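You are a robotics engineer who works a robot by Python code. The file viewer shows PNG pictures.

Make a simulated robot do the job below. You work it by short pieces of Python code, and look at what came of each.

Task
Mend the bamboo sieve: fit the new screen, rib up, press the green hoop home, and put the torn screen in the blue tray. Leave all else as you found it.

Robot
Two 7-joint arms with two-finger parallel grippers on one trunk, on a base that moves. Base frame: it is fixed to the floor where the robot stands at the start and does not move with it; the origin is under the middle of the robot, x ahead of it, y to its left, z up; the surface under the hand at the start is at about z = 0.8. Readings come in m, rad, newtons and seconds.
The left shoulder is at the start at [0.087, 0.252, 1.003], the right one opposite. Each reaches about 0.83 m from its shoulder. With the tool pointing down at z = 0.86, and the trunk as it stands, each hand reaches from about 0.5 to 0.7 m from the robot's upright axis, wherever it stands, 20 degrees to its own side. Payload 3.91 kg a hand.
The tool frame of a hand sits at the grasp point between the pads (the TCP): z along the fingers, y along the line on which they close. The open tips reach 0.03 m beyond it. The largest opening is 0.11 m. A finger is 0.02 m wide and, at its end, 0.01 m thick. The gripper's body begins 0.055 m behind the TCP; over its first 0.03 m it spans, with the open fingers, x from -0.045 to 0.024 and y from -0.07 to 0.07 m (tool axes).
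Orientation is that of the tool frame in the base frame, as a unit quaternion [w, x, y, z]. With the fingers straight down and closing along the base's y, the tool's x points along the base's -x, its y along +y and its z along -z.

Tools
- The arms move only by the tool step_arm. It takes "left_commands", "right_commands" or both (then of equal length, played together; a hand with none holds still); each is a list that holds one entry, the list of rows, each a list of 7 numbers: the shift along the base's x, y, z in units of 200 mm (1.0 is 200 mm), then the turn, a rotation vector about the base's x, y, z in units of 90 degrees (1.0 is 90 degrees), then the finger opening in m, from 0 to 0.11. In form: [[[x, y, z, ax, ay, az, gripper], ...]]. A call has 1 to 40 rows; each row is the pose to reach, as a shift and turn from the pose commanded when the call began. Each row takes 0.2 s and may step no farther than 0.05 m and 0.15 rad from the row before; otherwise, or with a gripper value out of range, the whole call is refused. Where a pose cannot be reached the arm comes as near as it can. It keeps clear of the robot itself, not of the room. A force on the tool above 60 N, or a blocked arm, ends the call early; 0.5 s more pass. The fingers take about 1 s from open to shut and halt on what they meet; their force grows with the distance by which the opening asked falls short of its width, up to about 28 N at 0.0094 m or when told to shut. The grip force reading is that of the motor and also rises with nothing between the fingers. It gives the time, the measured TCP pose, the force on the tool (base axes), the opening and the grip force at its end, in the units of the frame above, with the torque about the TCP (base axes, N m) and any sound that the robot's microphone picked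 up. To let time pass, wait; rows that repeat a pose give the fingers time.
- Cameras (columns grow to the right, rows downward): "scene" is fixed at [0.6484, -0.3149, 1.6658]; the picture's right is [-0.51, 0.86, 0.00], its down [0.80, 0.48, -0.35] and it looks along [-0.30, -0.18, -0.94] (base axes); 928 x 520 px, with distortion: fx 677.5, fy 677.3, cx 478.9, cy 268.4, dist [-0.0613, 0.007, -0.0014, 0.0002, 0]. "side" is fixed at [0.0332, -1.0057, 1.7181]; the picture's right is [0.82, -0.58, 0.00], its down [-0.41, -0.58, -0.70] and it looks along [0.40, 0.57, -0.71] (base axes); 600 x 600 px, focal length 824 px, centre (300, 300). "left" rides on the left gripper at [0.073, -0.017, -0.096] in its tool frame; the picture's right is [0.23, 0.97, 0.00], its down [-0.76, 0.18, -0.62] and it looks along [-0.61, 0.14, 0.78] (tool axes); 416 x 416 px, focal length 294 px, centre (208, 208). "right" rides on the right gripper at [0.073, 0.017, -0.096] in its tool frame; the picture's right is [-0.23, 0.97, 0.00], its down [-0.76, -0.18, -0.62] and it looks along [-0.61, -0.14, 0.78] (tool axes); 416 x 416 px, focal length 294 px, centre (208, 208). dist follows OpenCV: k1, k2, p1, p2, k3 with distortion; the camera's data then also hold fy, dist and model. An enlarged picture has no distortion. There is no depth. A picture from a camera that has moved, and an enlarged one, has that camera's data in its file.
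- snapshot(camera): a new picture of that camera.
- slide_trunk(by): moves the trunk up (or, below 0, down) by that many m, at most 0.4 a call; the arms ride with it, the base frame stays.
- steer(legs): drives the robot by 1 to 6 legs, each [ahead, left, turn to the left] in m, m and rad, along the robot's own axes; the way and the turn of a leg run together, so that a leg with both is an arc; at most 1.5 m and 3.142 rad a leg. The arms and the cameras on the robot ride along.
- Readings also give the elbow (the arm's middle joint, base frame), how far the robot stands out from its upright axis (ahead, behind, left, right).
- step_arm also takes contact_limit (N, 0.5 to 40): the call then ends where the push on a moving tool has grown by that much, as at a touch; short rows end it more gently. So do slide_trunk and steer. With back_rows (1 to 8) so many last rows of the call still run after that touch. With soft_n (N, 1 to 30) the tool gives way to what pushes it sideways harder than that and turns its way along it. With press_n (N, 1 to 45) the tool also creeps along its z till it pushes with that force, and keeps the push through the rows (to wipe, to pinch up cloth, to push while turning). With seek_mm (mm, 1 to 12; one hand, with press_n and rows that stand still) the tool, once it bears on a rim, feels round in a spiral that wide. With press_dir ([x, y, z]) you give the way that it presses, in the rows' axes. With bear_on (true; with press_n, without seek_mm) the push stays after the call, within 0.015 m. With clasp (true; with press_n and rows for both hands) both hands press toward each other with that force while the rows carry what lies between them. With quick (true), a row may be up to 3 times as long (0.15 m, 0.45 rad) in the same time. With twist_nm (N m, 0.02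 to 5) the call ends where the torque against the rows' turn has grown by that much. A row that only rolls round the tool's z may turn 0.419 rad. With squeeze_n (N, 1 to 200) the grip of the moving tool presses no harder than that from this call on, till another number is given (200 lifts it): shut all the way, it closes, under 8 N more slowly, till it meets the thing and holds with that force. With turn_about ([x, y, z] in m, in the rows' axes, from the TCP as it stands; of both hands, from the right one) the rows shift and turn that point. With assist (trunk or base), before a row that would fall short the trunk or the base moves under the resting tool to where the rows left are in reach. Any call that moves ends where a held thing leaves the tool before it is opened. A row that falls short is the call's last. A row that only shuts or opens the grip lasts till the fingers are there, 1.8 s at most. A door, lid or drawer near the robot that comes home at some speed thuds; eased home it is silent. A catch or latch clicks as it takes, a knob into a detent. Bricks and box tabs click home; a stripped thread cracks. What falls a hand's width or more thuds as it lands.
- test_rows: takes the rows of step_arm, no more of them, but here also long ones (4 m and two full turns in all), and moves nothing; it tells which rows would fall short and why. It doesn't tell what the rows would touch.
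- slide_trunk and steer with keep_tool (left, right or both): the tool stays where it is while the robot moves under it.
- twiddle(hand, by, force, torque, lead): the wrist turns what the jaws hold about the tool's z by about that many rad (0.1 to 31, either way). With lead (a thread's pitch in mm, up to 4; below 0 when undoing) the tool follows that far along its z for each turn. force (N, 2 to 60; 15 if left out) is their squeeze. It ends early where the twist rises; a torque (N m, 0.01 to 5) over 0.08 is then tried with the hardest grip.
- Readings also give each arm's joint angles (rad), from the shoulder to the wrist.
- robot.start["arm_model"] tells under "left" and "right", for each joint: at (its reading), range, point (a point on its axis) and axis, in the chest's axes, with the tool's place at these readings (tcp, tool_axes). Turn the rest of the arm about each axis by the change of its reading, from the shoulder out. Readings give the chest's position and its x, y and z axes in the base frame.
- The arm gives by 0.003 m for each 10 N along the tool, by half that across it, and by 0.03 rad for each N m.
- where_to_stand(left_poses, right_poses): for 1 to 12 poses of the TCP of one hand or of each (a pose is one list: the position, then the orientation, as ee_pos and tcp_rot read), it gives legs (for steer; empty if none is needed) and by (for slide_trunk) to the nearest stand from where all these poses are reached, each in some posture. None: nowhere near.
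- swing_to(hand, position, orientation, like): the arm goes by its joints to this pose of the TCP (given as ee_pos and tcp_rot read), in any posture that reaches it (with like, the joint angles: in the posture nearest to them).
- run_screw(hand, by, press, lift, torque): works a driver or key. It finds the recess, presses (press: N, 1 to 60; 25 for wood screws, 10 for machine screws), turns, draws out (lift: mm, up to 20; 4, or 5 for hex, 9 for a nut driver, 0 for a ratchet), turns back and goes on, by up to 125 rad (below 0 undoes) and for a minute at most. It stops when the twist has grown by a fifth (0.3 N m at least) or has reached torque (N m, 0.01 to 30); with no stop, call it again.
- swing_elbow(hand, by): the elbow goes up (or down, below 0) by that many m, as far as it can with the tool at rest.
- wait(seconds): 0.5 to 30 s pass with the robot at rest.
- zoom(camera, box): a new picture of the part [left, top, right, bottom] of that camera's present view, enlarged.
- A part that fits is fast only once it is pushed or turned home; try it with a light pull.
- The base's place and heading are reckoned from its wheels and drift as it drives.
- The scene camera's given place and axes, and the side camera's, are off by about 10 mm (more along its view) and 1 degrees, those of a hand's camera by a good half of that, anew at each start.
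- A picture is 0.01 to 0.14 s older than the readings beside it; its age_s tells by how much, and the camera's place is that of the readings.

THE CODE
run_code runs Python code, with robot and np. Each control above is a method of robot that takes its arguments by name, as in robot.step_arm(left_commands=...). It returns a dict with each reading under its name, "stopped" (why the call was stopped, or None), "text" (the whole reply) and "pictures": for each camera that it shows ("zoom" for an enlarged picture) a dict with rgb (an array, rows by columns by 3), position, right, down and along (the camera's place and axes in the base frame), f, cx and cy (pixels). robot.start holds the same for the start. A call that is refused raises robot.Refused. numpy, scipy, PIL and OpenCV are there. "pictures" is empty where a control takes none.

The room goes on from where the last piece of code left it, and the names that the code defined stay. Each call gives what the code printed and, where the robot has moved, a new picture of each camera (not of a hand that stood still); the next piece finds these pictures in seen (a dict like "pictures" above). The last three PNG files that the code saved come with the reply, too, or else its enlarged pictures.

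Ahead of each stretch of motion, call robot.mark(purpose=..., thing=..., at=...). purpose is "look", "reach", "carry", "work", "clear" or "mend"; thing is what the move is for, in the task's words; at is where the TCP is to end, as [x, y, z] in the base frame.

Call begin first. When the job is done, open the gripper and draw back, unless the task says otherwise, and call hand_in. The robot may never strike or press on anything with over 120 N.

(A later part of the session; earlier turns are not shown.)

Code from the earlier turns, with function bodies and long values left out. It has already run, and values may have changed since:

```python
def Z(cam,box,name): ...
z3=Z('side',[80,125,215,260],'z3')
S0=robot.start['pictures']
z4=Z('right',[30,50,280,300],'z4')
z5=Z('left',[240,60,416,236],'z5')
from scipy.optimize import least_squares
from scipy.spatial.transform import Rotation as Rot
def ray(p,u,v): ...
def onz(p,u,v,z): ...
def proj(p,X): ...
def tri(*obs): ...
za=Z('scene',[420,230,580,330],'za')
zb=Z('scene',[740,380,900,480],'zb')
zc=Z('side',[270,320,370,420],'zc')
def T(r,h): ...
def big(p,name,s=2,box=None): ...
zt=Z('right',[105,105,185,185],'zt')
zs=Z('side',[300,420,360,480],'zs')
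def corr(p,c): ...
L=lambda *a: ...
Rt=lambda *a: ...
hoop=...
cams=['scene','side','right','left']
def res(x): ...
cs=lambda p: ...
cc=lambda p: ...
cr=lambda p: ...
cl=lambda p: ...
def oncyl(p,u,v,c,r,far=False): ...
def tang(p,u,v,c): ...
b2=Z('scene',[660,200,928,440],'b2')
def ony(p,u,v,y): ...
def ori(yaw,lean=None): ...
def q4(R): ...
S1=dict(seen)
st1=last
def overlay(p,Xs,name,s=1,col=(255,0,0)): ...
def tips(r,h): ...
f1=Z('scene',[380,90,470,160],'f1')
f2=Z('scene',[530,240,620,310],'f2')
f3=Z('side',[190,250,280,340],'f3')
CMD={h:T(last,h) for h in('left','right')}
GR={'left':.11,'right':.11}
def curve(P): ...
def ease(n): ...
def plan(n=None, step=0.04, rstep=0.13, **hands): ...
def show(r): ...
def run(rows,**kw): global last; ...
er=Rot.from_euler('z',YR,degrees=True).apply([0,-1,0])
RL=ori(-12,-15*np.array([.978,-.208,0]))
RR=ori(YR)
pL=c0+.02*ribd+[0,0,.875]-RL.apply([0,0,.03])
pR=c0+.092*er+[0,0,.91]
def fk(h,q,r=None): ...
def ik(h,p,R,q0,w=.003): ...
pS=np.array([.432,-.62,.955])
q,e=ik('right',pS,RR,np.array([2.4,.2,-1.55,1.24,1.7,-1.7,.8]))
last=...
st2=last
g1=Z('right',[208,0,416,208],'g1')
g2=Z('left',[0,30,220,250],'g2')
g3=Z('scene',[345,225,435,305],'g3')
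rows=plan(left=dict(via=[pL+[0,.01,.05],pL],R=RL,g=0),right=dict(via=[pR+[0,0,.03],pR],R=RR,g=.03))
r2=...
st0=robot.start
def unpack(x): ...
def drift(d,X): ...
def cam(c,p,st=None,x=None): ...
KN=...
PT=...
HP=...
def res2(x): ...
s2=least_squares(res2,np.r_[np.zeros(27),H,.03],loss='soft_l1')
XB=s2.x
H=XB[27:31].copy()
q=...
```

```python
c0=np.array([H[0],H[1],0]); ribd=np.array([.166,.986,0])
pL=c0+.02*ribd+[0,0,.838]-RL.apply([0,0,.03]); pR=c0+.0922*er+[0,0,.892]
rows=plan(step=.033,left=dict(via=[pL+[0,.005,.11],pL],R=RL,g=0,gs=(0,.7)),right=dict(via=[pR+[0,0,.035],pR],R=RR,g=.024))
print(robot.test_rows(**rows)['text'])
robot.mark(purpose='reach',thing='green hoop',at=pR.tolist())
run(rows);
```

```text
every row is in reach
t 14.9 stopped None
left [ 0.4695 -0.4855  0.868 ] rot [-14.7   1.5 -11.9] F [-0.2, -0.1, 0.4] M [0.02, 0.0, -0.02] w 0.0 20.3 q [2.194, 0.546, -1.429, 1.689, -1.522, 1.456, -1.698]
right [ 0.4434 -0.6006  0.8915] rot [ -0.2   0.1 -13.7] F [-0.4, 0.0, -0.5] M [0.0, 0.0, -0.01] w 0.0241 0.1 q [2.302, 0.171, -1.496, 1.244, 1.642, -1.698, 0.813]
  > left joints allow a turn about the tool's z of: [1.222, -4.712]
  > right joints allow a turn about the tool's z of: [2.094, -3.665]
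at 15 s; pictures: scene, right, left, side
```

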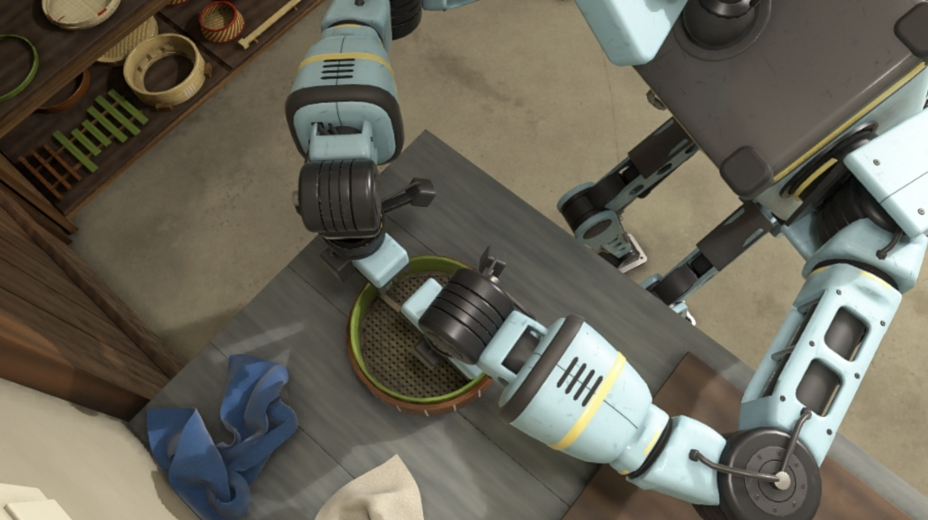

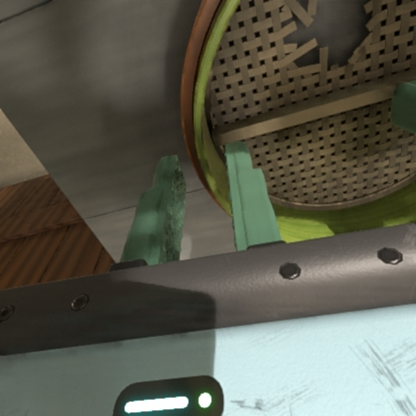

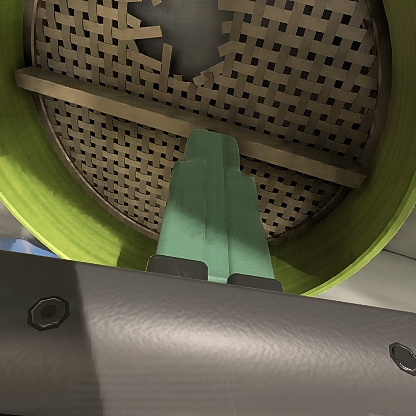

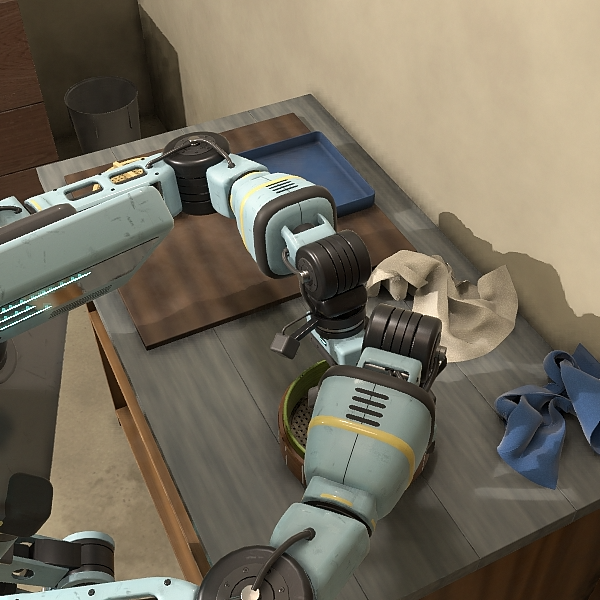

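```python
st3=last; S3=dict(seen)
def ring(c,r,z,n=90): a=np.linspace(0,2*np.pi,n,endpoint=False); return list(np.stack([c[0]+r*np.cos(a),c[1]+r*np.sin(a),np.full(n,z)],1))
M=ring(c0,.0948,.8557)+ring(c0,.0895,.8557)+ring(c0,.0895,.812)+ring(c0,.1015,.839)+[c0+t*ribd+[0,0,.823] for t in np.linspace(-.087,.087,15)]+tips(last,'left')+tips(last,'right')
overlay(cam('right',seen['right']),M,'o1',2); overlay(cam('left',seen['left']),M,'o2',2)
```

```text
at 15 s; pictures: o1.png, o2.png
```

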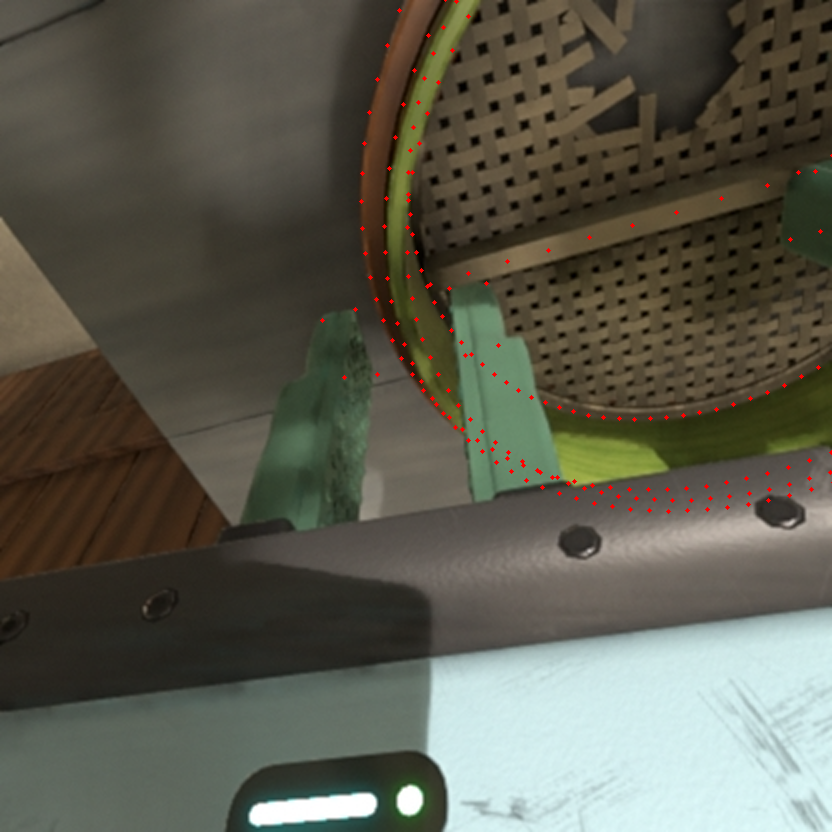

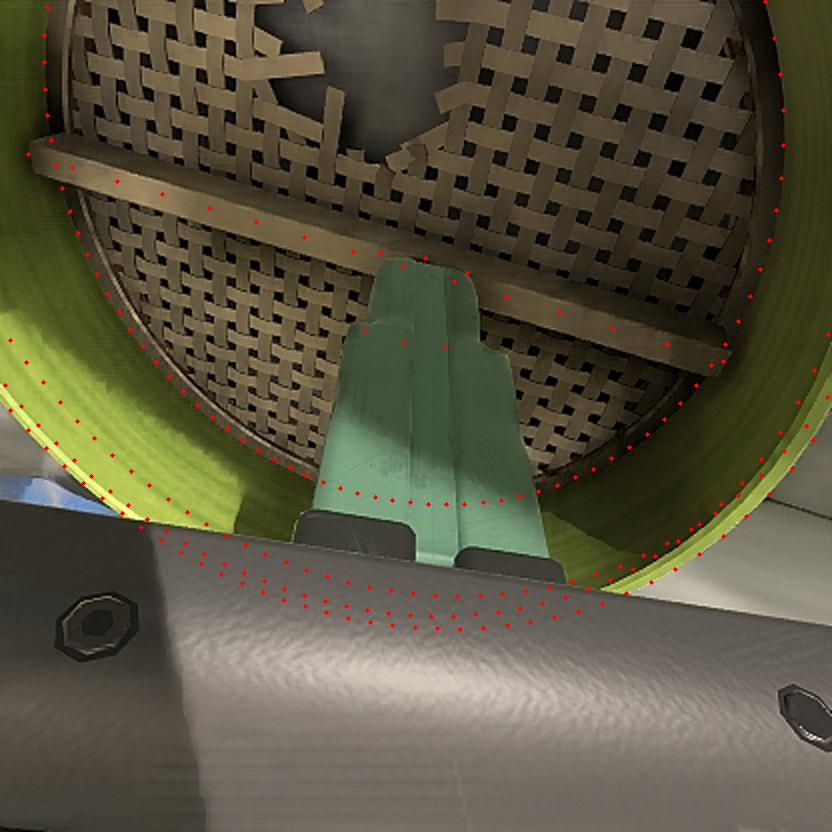

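```python
def sync(*hs):
    for h in hs: CMD[h]=T(last,h)
sync('left','right')
t=CMD['left'][0]-[0,0,.021]
robot.mark(purpose='work',thing='bamboo sieve (hold it down)',at=t.tolist())
run(plan(n=6,left=dict(via=[t])),contact_limit=16);
```

```text
t 16.9 stopped stopped in row 6 (left hand): the force on the tool changed by as much as was asked; the commanded pose now lies on the row's line, as far along as the tool got
left [ 0.4707 -0.4861  0.8559] rot [-15.1   1.2 -12.1] F [1.7, -1.0, 3.2] M [0.01, 0.01, 0.02] w 0.0 20.9 q [2.171, 0.552, -1.435, 1.698, -1.548, 1.435, -1.698]
right [ 0.4432 -0.6006  0.8918] rot [ -0.2   0.1 -13.7] F [-0.7, -0.2, 0.5] M [-0.01, 0.0, -0.01] w 0.0241 0.0 q [2.302, 0.171, -1.496, 1.244, 1.642, -1.698, 0.813]
  > left joints allow a turn about the tool's z of: [1.222, -4.712]
  > stopped in row 6 (left hand): the force on the tool changed by as much as was asked; the commanded pose now lies on the row's line, as far along as the tool got
at 17 s; pictures: scene, left, side
```

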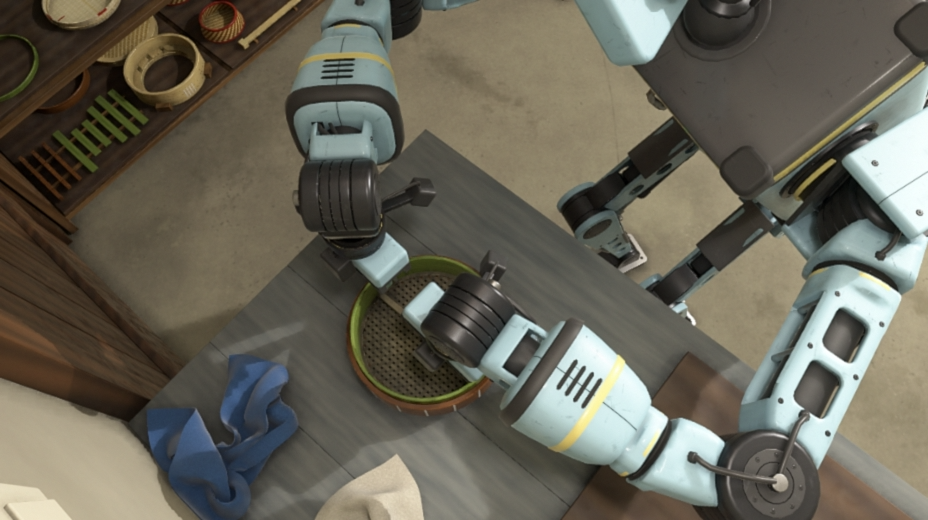

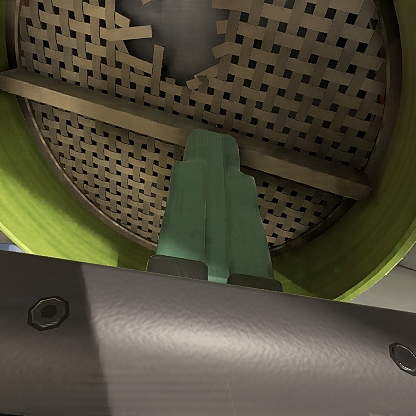

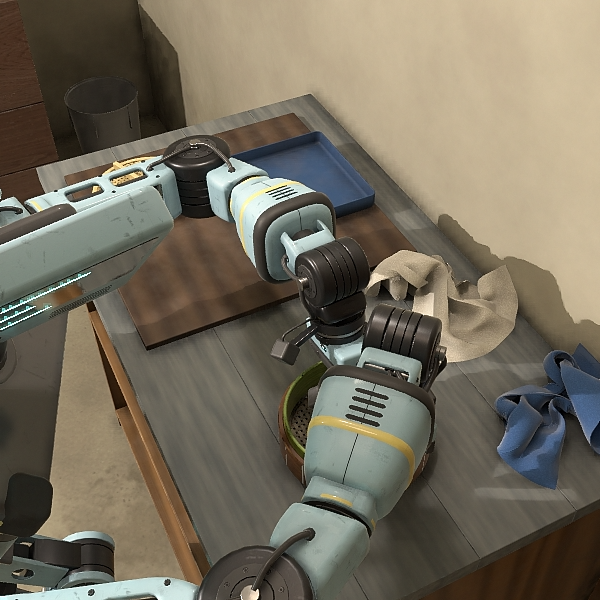

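```python
def hold(rows,k,**g):
    for key,v in rows.items():
        h=key.split('_')[0]; e=list(v[0][-1]); e[6]=g.get(h,e[6]); v[0]+= [list(e) for _ in range(k)]
    return rows
pG=c0+.0922*er+[0,0,.873]
robot.mark(purpose='reach',thing='green hoop',at=pG.tolist())
run(hold(plan(n=4,left=dict(via=[CMD['left'][0]-[0,0,.005]]),right=dict(via=[pG],R=RR)),1,right=0.));
```

```text
t 23.0 stopped None
left [ 0.4704 -0.4856  0.8558] rot [-15.    1.2 -12. ] F [1.8, 0.0, 12.0] M [0.03, -0.02, 0.01] w 0.0 20.4 q [2.171, 0.552, -1.435, 1.698, -1.546, 1.438, -1.698]
right [ 0.4421 -0.605   0.8723] rot [ -0.2   0.  -14.1] F [-0.1, -5.5, -0.4] M [-0.17, 0.04, 0.01] w 0.0099 28.0 q [2.271, 0.185, -1.504, 1.262, 1.616, -1.676, 0.82]
  > left joints allow a turn about the tool's z of: [1.222, -4.712]
  > right joints allow a turn about the tool's z of: [2.094, -3.665]
  > heard: pop
at 23 s; pictures: scene, right, side
```

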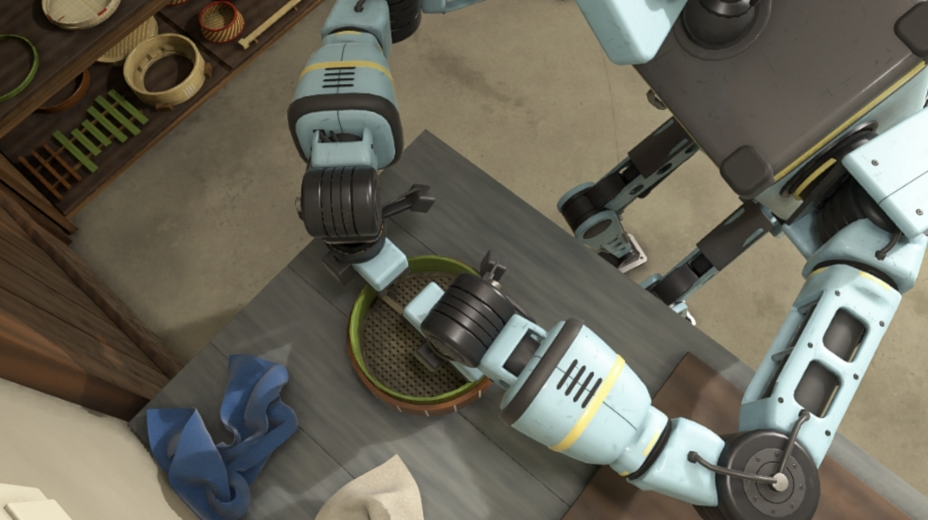

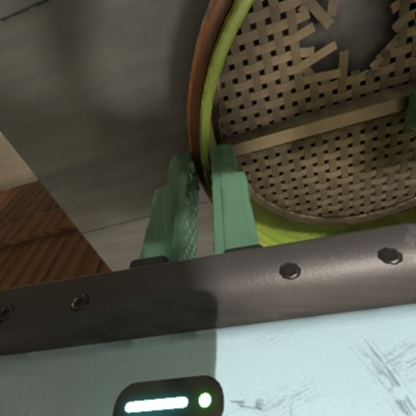

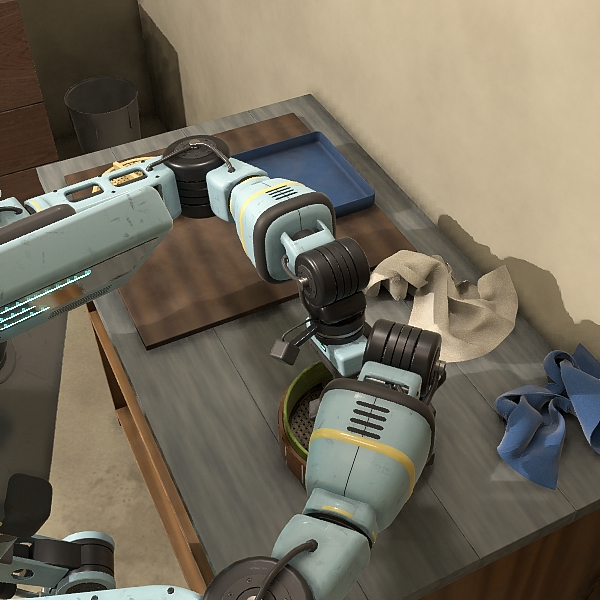

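```python
h1=Z('right',[150,110,270,230],'h1'); big(h1,'h1',2)
h2=Z('scene',[340,245,520,425],'h2')
h3=robot.snapshot(camera='left')['pictures']['left']; overlay(cam('left',h3),M,'h3',2)
```

```text
h1 {'position': array([ 0.3759, -0.571 ,  0.9685]), 'right': array([ 0.4573,  0.8893, -0.004 ]), 'down': array([ 0.6962, -0.3552,  0.6239]), 'along': array([ 0.5533, -0.2881, -0.7815]), 'f': 1020.9, 'cx': 201.1, 'cy': 339.7, 'age_s': 0.045, 'rgb': (416, 416, 3)}
h2 {'position': array([ 0.6485, -0.3149,  1.6658]), 'right': array([-0.5134,  0.8582,  0.    ]), 'down': array([ 0.8024,  0.48  , -0.3545]), 'along': array([-0.3042, -0.182 , -0.935 ]), 'f': 1937.8, 'cx': 604.9, 'cy': 66.9, 'age_s': 0.039, 'rgb': (518, 928, 3)}
at 27 s; pictures: h1.png, h2.png, h3.png
```

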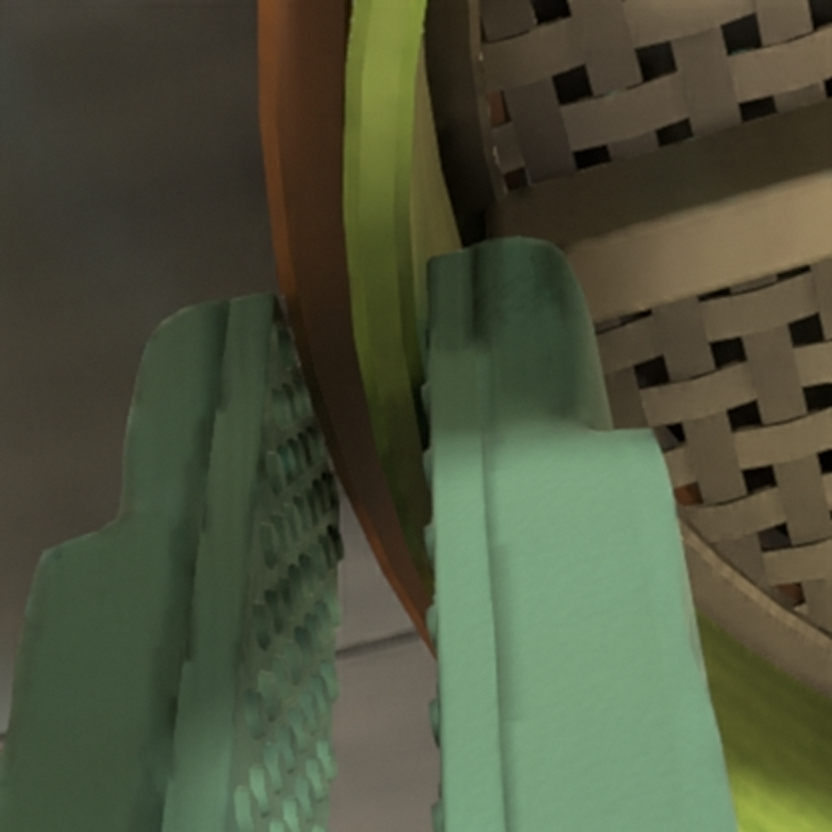

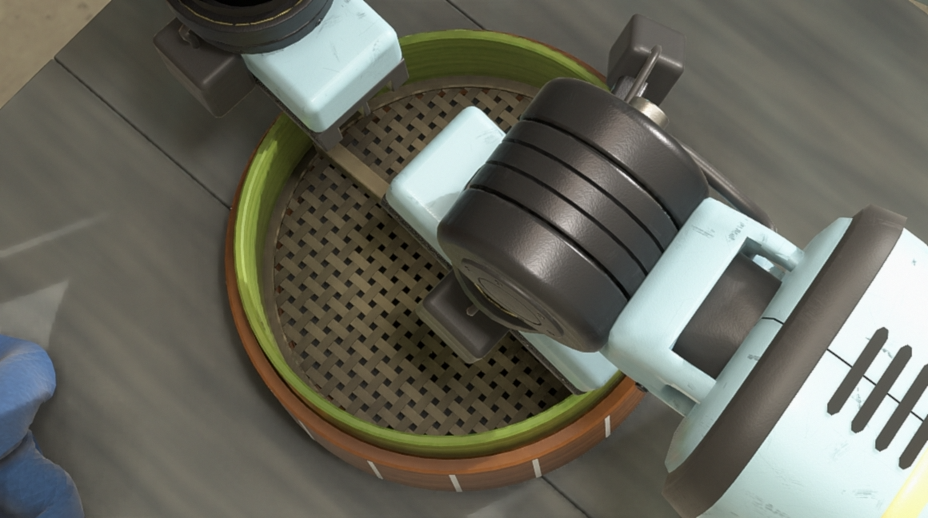

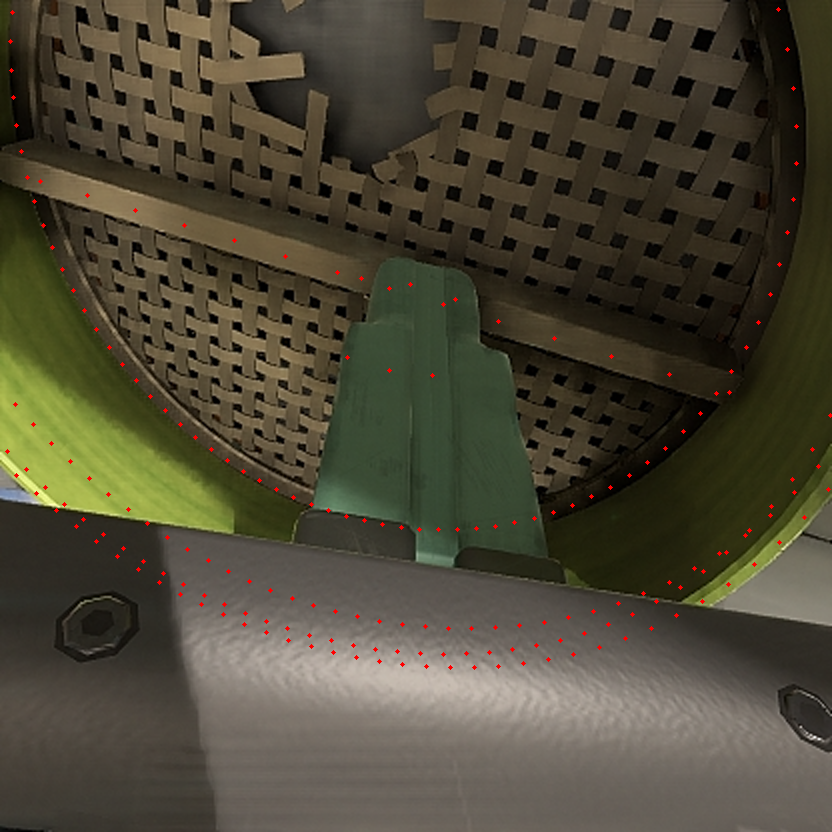

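View /workdir/runs/start0/ref_sc.png

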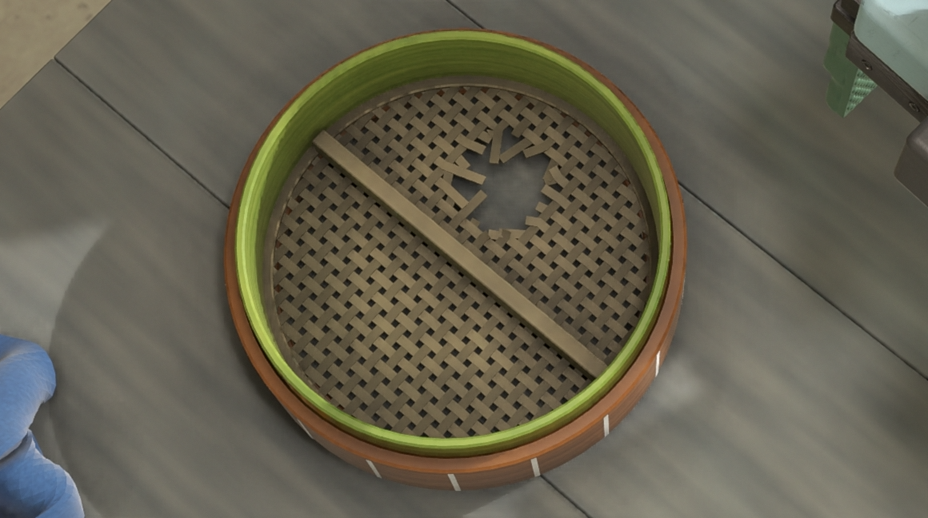

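```python
robot.mark(purpose='mend',thing='green hoop',at=(pG+[0,0,.0033]).tolist())
dz=.0033/.2
run({'right_commands':[[[0,0,0,0,0,0,.02],[0,0,dz,0,0,0,.02],[0,0,dz,0,0,0,.02],[0,0,dz,0,0,0,0.]]]})
h1=Z('right',[150,110,270,230],'h1'); big(h1,'h1',2)
```

```text
t 29.4 stopped None
left [ 0.4708 -0.4851  0.8558] rot [-15.1   1.2 -12. ] F [1.6, -0.6, 11.1] M [0.03, 0.01, 0.01] w 0.0 20.6 q [2.169, 0.552, -1.435, 1.698, -1.546, 1.436, -1.698]
right [ 0.4423 -0.601   0.8773] rot [  0.    0.2 -14. ] F [0.8, 1.1, -0.2] M [0.05, 0.0, 0.0] w 0.0035 28.3 q [2.272, 0.178, -1.497, 1.255, 1.623, -1.682, 0.82]
  > left_mean force: [1.28, -0.77, 11.44]
  > right_mean force: [0.06, 0.64, -0.03]
  > right joints allow a turn about the tool's z of: [2.094, -3.84]
h1 {'position': array([ 0.3771, -0.5684,  0.9724]), 'right': array([ 0.4561,  0.8899, -0.0017]), 'down': array([ 0.6986, -0.3568,  0.6202]), 'along': array([ 0.5513, -0.284 , -0.7845]), 'f': 1020.9, 'cx': 201.1, 'cy': 339.7, 'age_s': 0.035, 'rgb': (416, 416, 3)}
at 29 s; pictures: scene, right, side, h1.png
```

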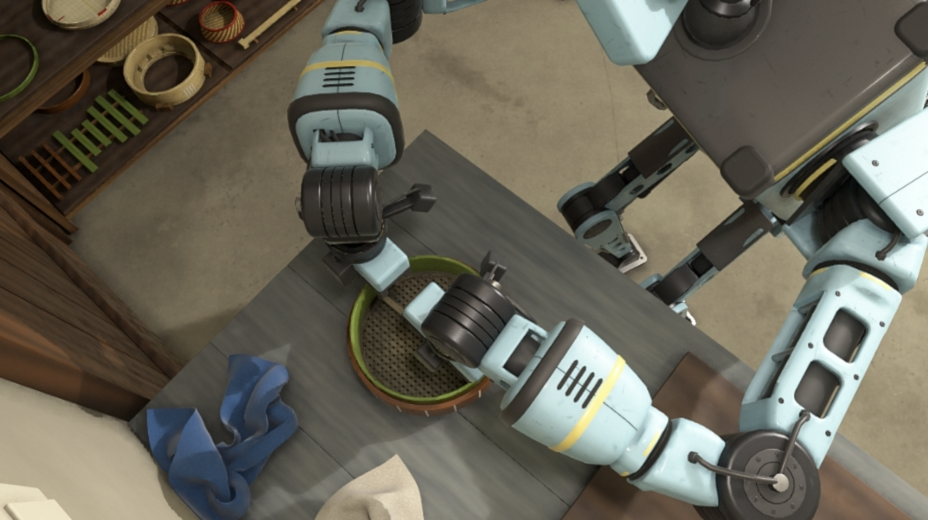

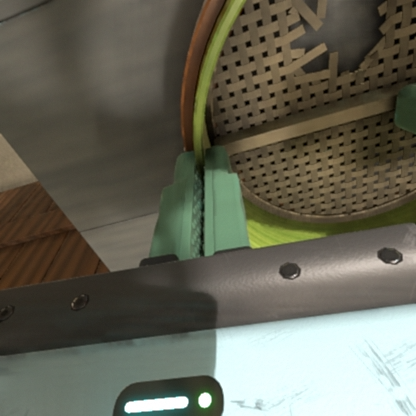

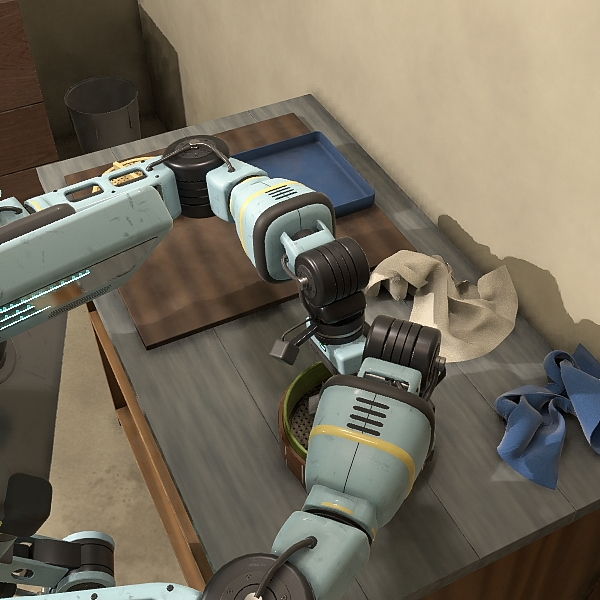

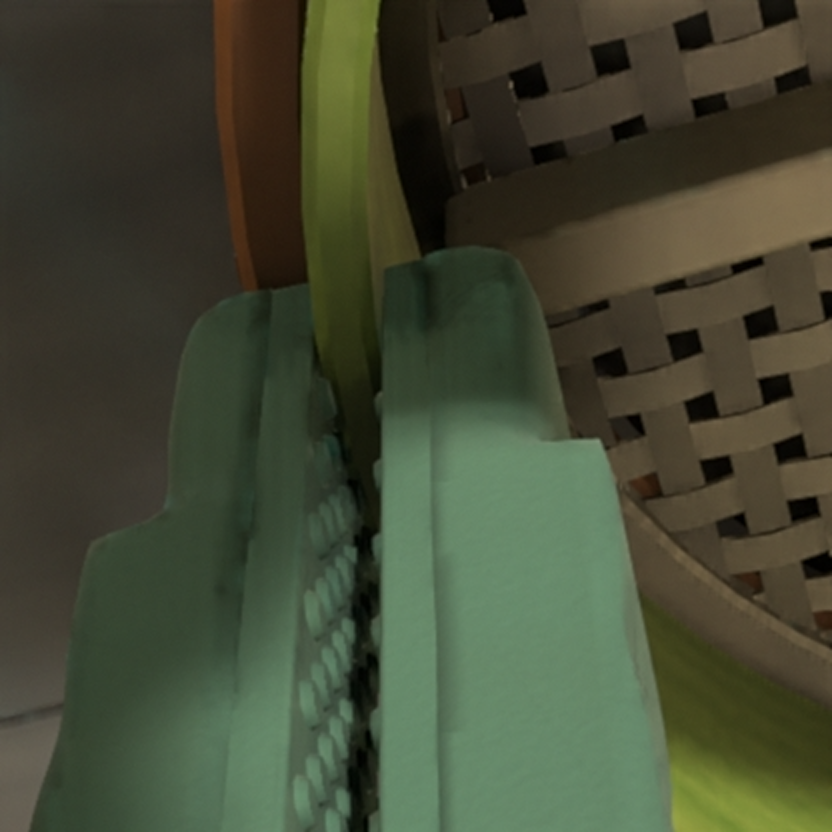

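```python
HOME_R=T(last,'right'); HOME_CMD=CMD['right']; home_pic=seen['right']
t=CMD['right'][0]+[0,0,.026]
robot.mark(purpose='work',thing='green hoop',at=t.tolist())
run(plan(n=6,right=dict(via=[t])),contact_limit=14);
h3=robot.snapshot(camera='left')['pictures']['left']; big(h3,'h3',1)
```

```text
t 31.1 stopped None
left [ 0.4709 -0.4851  0.8558] rot [-15.    1.2 -12. ] F [0.8, -0.1, 12.2] M [0.03, -0.03, 0.0] w 0.0 20.5 q [2.169, 0.552, -1.435, 1.698, -1.546, 1.436, -1.698]
right [ 0.4425 -0.602   0.9032] rot [  0.1   0.2 -14. ] F [0.5, 1.5, -1.4] M [-0.02, -0.04, -0.01] w 0.0033 28.2 q [2.306, 0.171, -1.47, 1.234, 1.642, -1.723, 0.813]
  > right joints allow a turn about the tool's z of: [2.094, -3.665]
at 31 s; pictures: scene, right, side, h3.png
```

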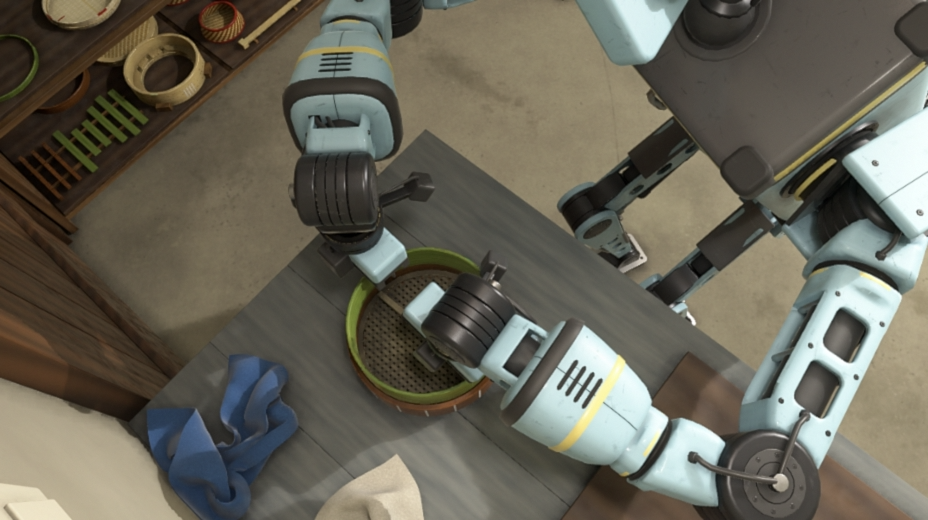

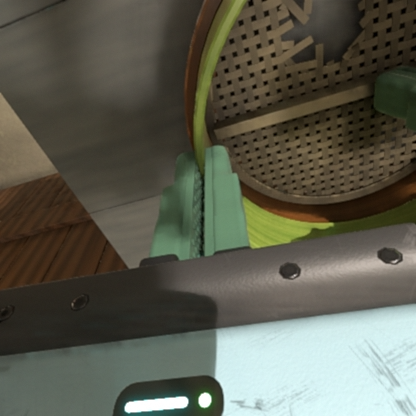

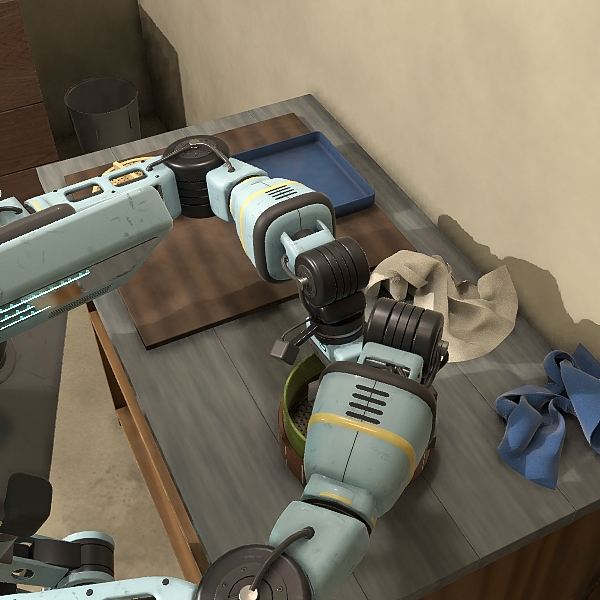

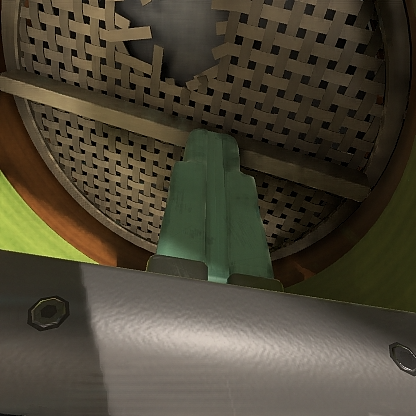

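```python
def sstep(t):
    t=np.clip(t,0,1); a=.3
    return np.where(t<a,t*t/(2*a),np.where(t>1-a,1-a-(1-t)**2/(2*a),t-a/2))/(1-a)
def flow(n,**hands):
    # hand=dict(p=[(i0,i1,target)...],R=(i0,i1,R),g=(i0,i1,g)); overlapping legs blend
    out={}
    for h,m in hands.items():
        p0,R0=CMD[h]; rows=[]
        for i in range(1,n+1):
            d=np.zeros(3); prev=p0
            for a,b,t in m.get('p',[]): t=np.array(t,float); d+=(t-prev)*sstep((i-a)/(b-a)); prev=t
            rv=np.zeros(3); g=GR[h]
            if 'R' in m: a,b,R=m['R']; rv=(R*R0.inv()).as_rotvec()*sstep((i-a)/(b-a))
            if 'g' in m: a,b,g1=m['g']; g=g+(g1-g)*np.clip((i-a)/(b-a),0,1)
            rows.append([float(v) for v in np.r_[d/.2,rv/(np.pi/2),np.clip(g,0,.11)]])
        A=np.diff(np.vstack([np.zeros(7),rows]),axis=0)
        print(h,'max step',(np.linalg.norm(A[:,:3],axis=1).max()*.2).round(3),(np.linalg.norm(A[:,3:6],axis=1).max()*np.pi/2).round(3))
        out[h+'_commands']=[rows]
    return out
R81=ori(80.4); aside=np.array([.41,-.815,.928])
rows=flow(19,left=dict(p=[(0,4,c0+[.004,.02,.955]),(9,19,c0+[0,0,.875])],R=(3,19,R81),g=(6,12,.03)),
 right=dict(p=[(0,4,np.r_[CMD['right'][0][:2],.928]),(4,13,aside)]))
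print(robot.test_rows(**rows)['text'])
```

```text
left max step 0.037 0.146
right max step 0.034 0.0
every row is in reach
at 31 s; pictures: scene, side
```

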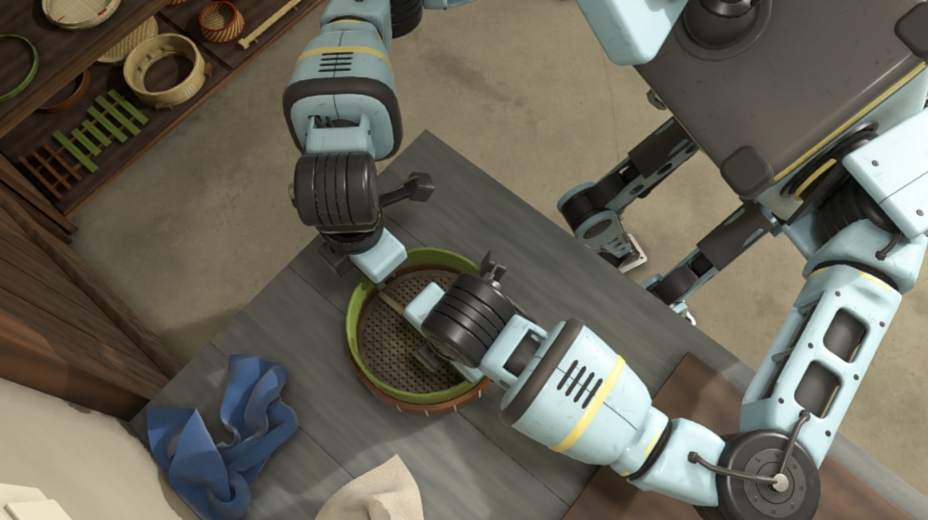

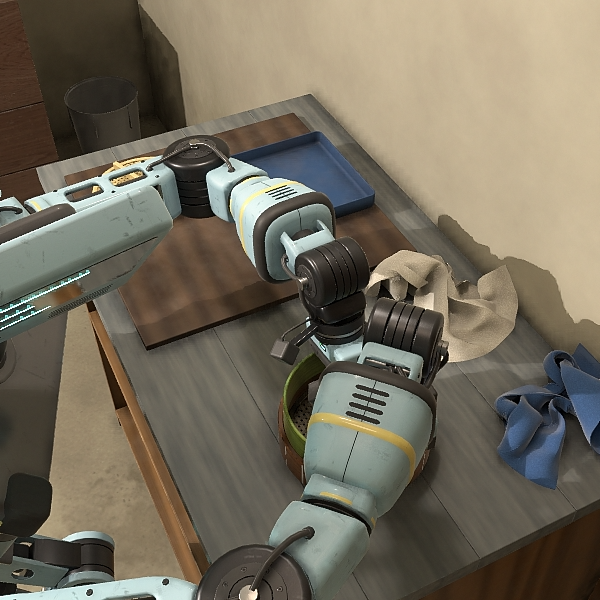

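```python
rows=flow(19,left=dict(p=[(0,4,c0+[.007,.035,.955]),(9,19,c0+[0,0,.868])],R=(3,19,R81),g=(6,12,.03)),
 right=dict(p=[(0,4,np.r_[CMD['right'][0][:2],.928]),(4,13,aside)]))
robot.mark(purpose='carry',thing='green hoop',at=aside.tolist())
run(rows); st4=last
M2=ring(c0,.0955,.843)+ring(c0,.1015,.843)+ring(c0,.093,.813)+[c0+t*ribd+[0,0,.8245] for t in np.linspace(-.087,.087,15)]
overlay(cam('left',seen['left']),M2,'o2',2)
h2=Z('scene',[340,245,520,425],'h2')
```

```text
left max step 0.037 0.146
right max step 0.034 0.0
t 35.3 stopped None
left [ 0.4654 -0.5116  0.868 ] rot [-0.1  0.  80.8] F [0.1, -0.3, 0.5] M [0.02, 0.02, -0.01] w 0.03 0.1 q [2.295, 0.33, -1.562, 1.477, -1.477, 1.621, -0.075]
right [ 0.4097 -0.816   0.929 ] rot [  0.1  -0.1 -14.1] F [0.2, -0.2, -1.1] M [-0.03, 0.02, 0.01] w 0.0033 28.0 q [2.342, 0.454, -1.48, 1.03, 1.609, -1.773, 0.325]
  > left joints allow a turn about the tool's z of: [2.793, -3.142]
  > right joints allow a turn about the tool's z of: [2.618, -3.316]
h2 {'position': array([ 0.6485, -0.3149,  1.6658]), 'right': array([-0.5134,  0.8582,  0.    ]), 'down': array([ 0.8024,  0.48  , -0.3545]), 'along': array([-0.3042, -0.182 , -0.935 ]), 'f': 1937.8, 'cx': 604.9, 'cy': 66.9, 'age_s': 0.031, 'rgb': (518, 928, 3)}
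at 35 s; pictures: scene, right, left, side, o2.png, h2.png
```

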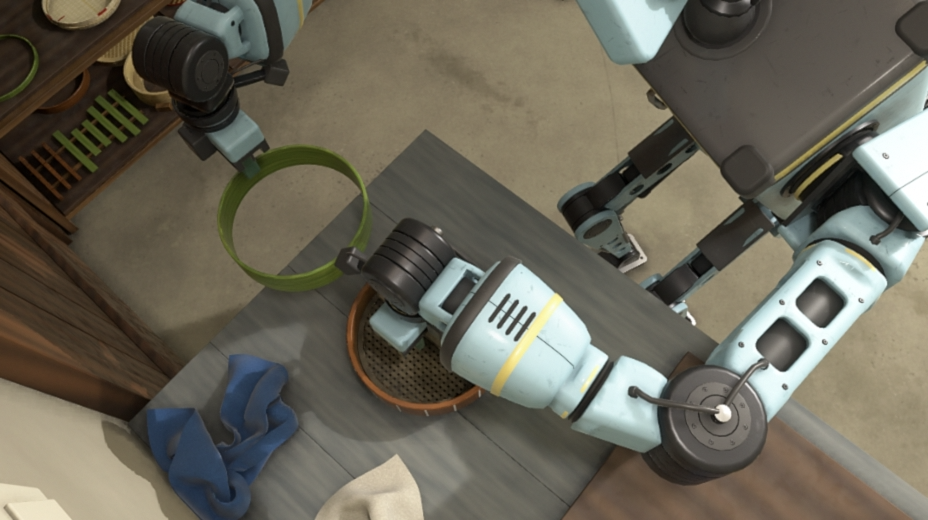

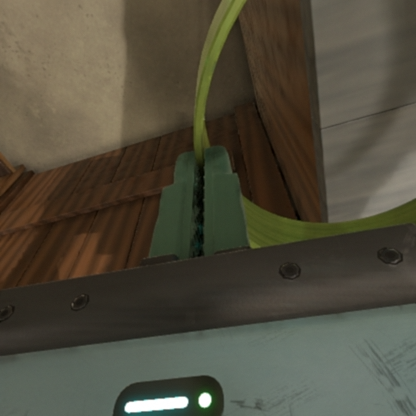

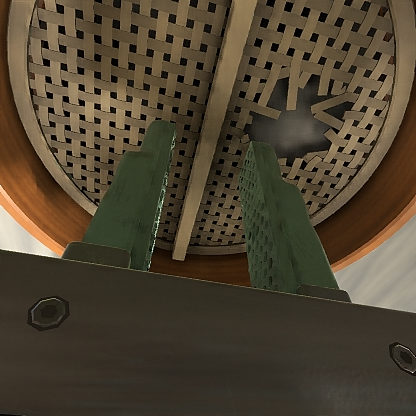

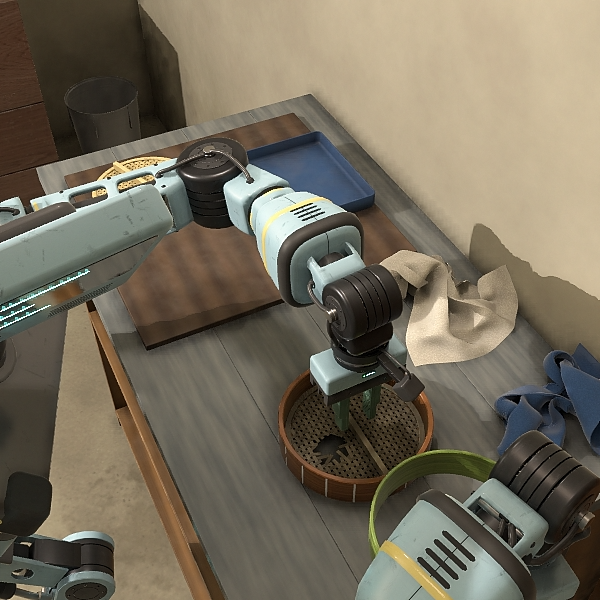

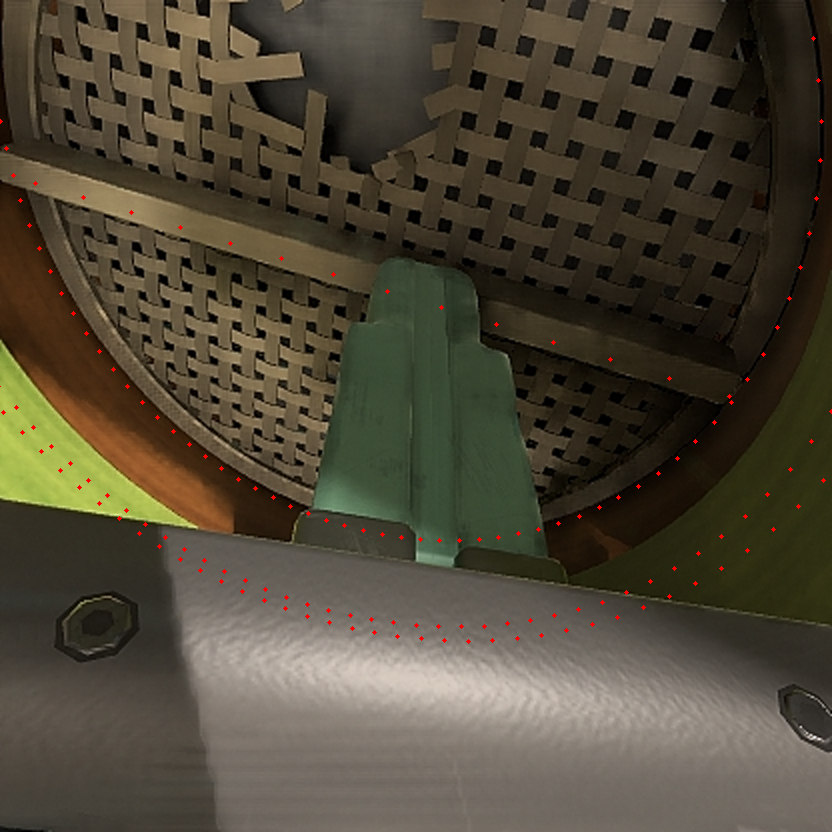

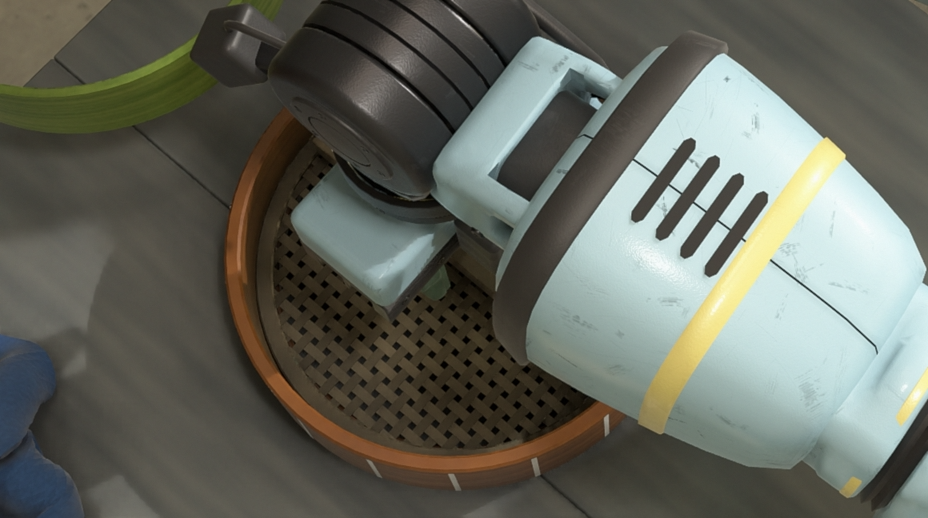

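```python
S4=dict(seen); overlay(cam('left',seen['left']),M2,'o2',2)
sync('left'); t=c0+[0,0,.8452]
robot.mark(purpose='reach',thing='torn screen',at=t.tolist())
run(hold(flow(3,left=dict(p=[(0,3,t)],R=(0,3,R81),g=(0,3,.022))),1,left=0.),contact_limit=8)
GRAB_OLD=T(last,'left'); old_pic=last['pictures']['left']
if not last['stopped'] and .004<last['left_width']<.011:
    t=c0+[0,0,.90]
    robot.mark(purpose='carry',thing='torn screen',at=t.tolist())
    run(flow(5,left=dict(p=[(0,5,t)])))
```

```text
left max step 0.011 0.003
t 37.1 stopped None
left [ 0.4644 -0.5125  0.8454] rot [ 0.1  0.4 80.5] F [0.2, -0.2, 0.0] M [-0.02, 0.04, 0.0] w 0.0066 28.2 q [2.258, 0.333, -1.578, 1.485, -1.504, 1.588, -0.08]
right [ 0.4096 -0.816   0.929 ] rot [  0.1  -0.1 -14.1] F [-0.3, -0.1, -1.3] M [-0.05, 0.02, -0.01] w 0.0033 27.9 q [2.342, 0.454, -1.48, 1.03, 1.609, -1.773, 0.325]
  > left joints allow a turn about the tool's z of: [2.793, -3.142]
Traceback (most recent call last):
  File "code27", line 5, in <module>
    GRAB_OLD=T(last,'left'); old_pic=last['pictures']['left']
                                     ~~~~~~~~~~~~~~~~^^^^^^^^
KeyError: 'left'
at 37 s; pictures: scene, left, side, o2.png
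```

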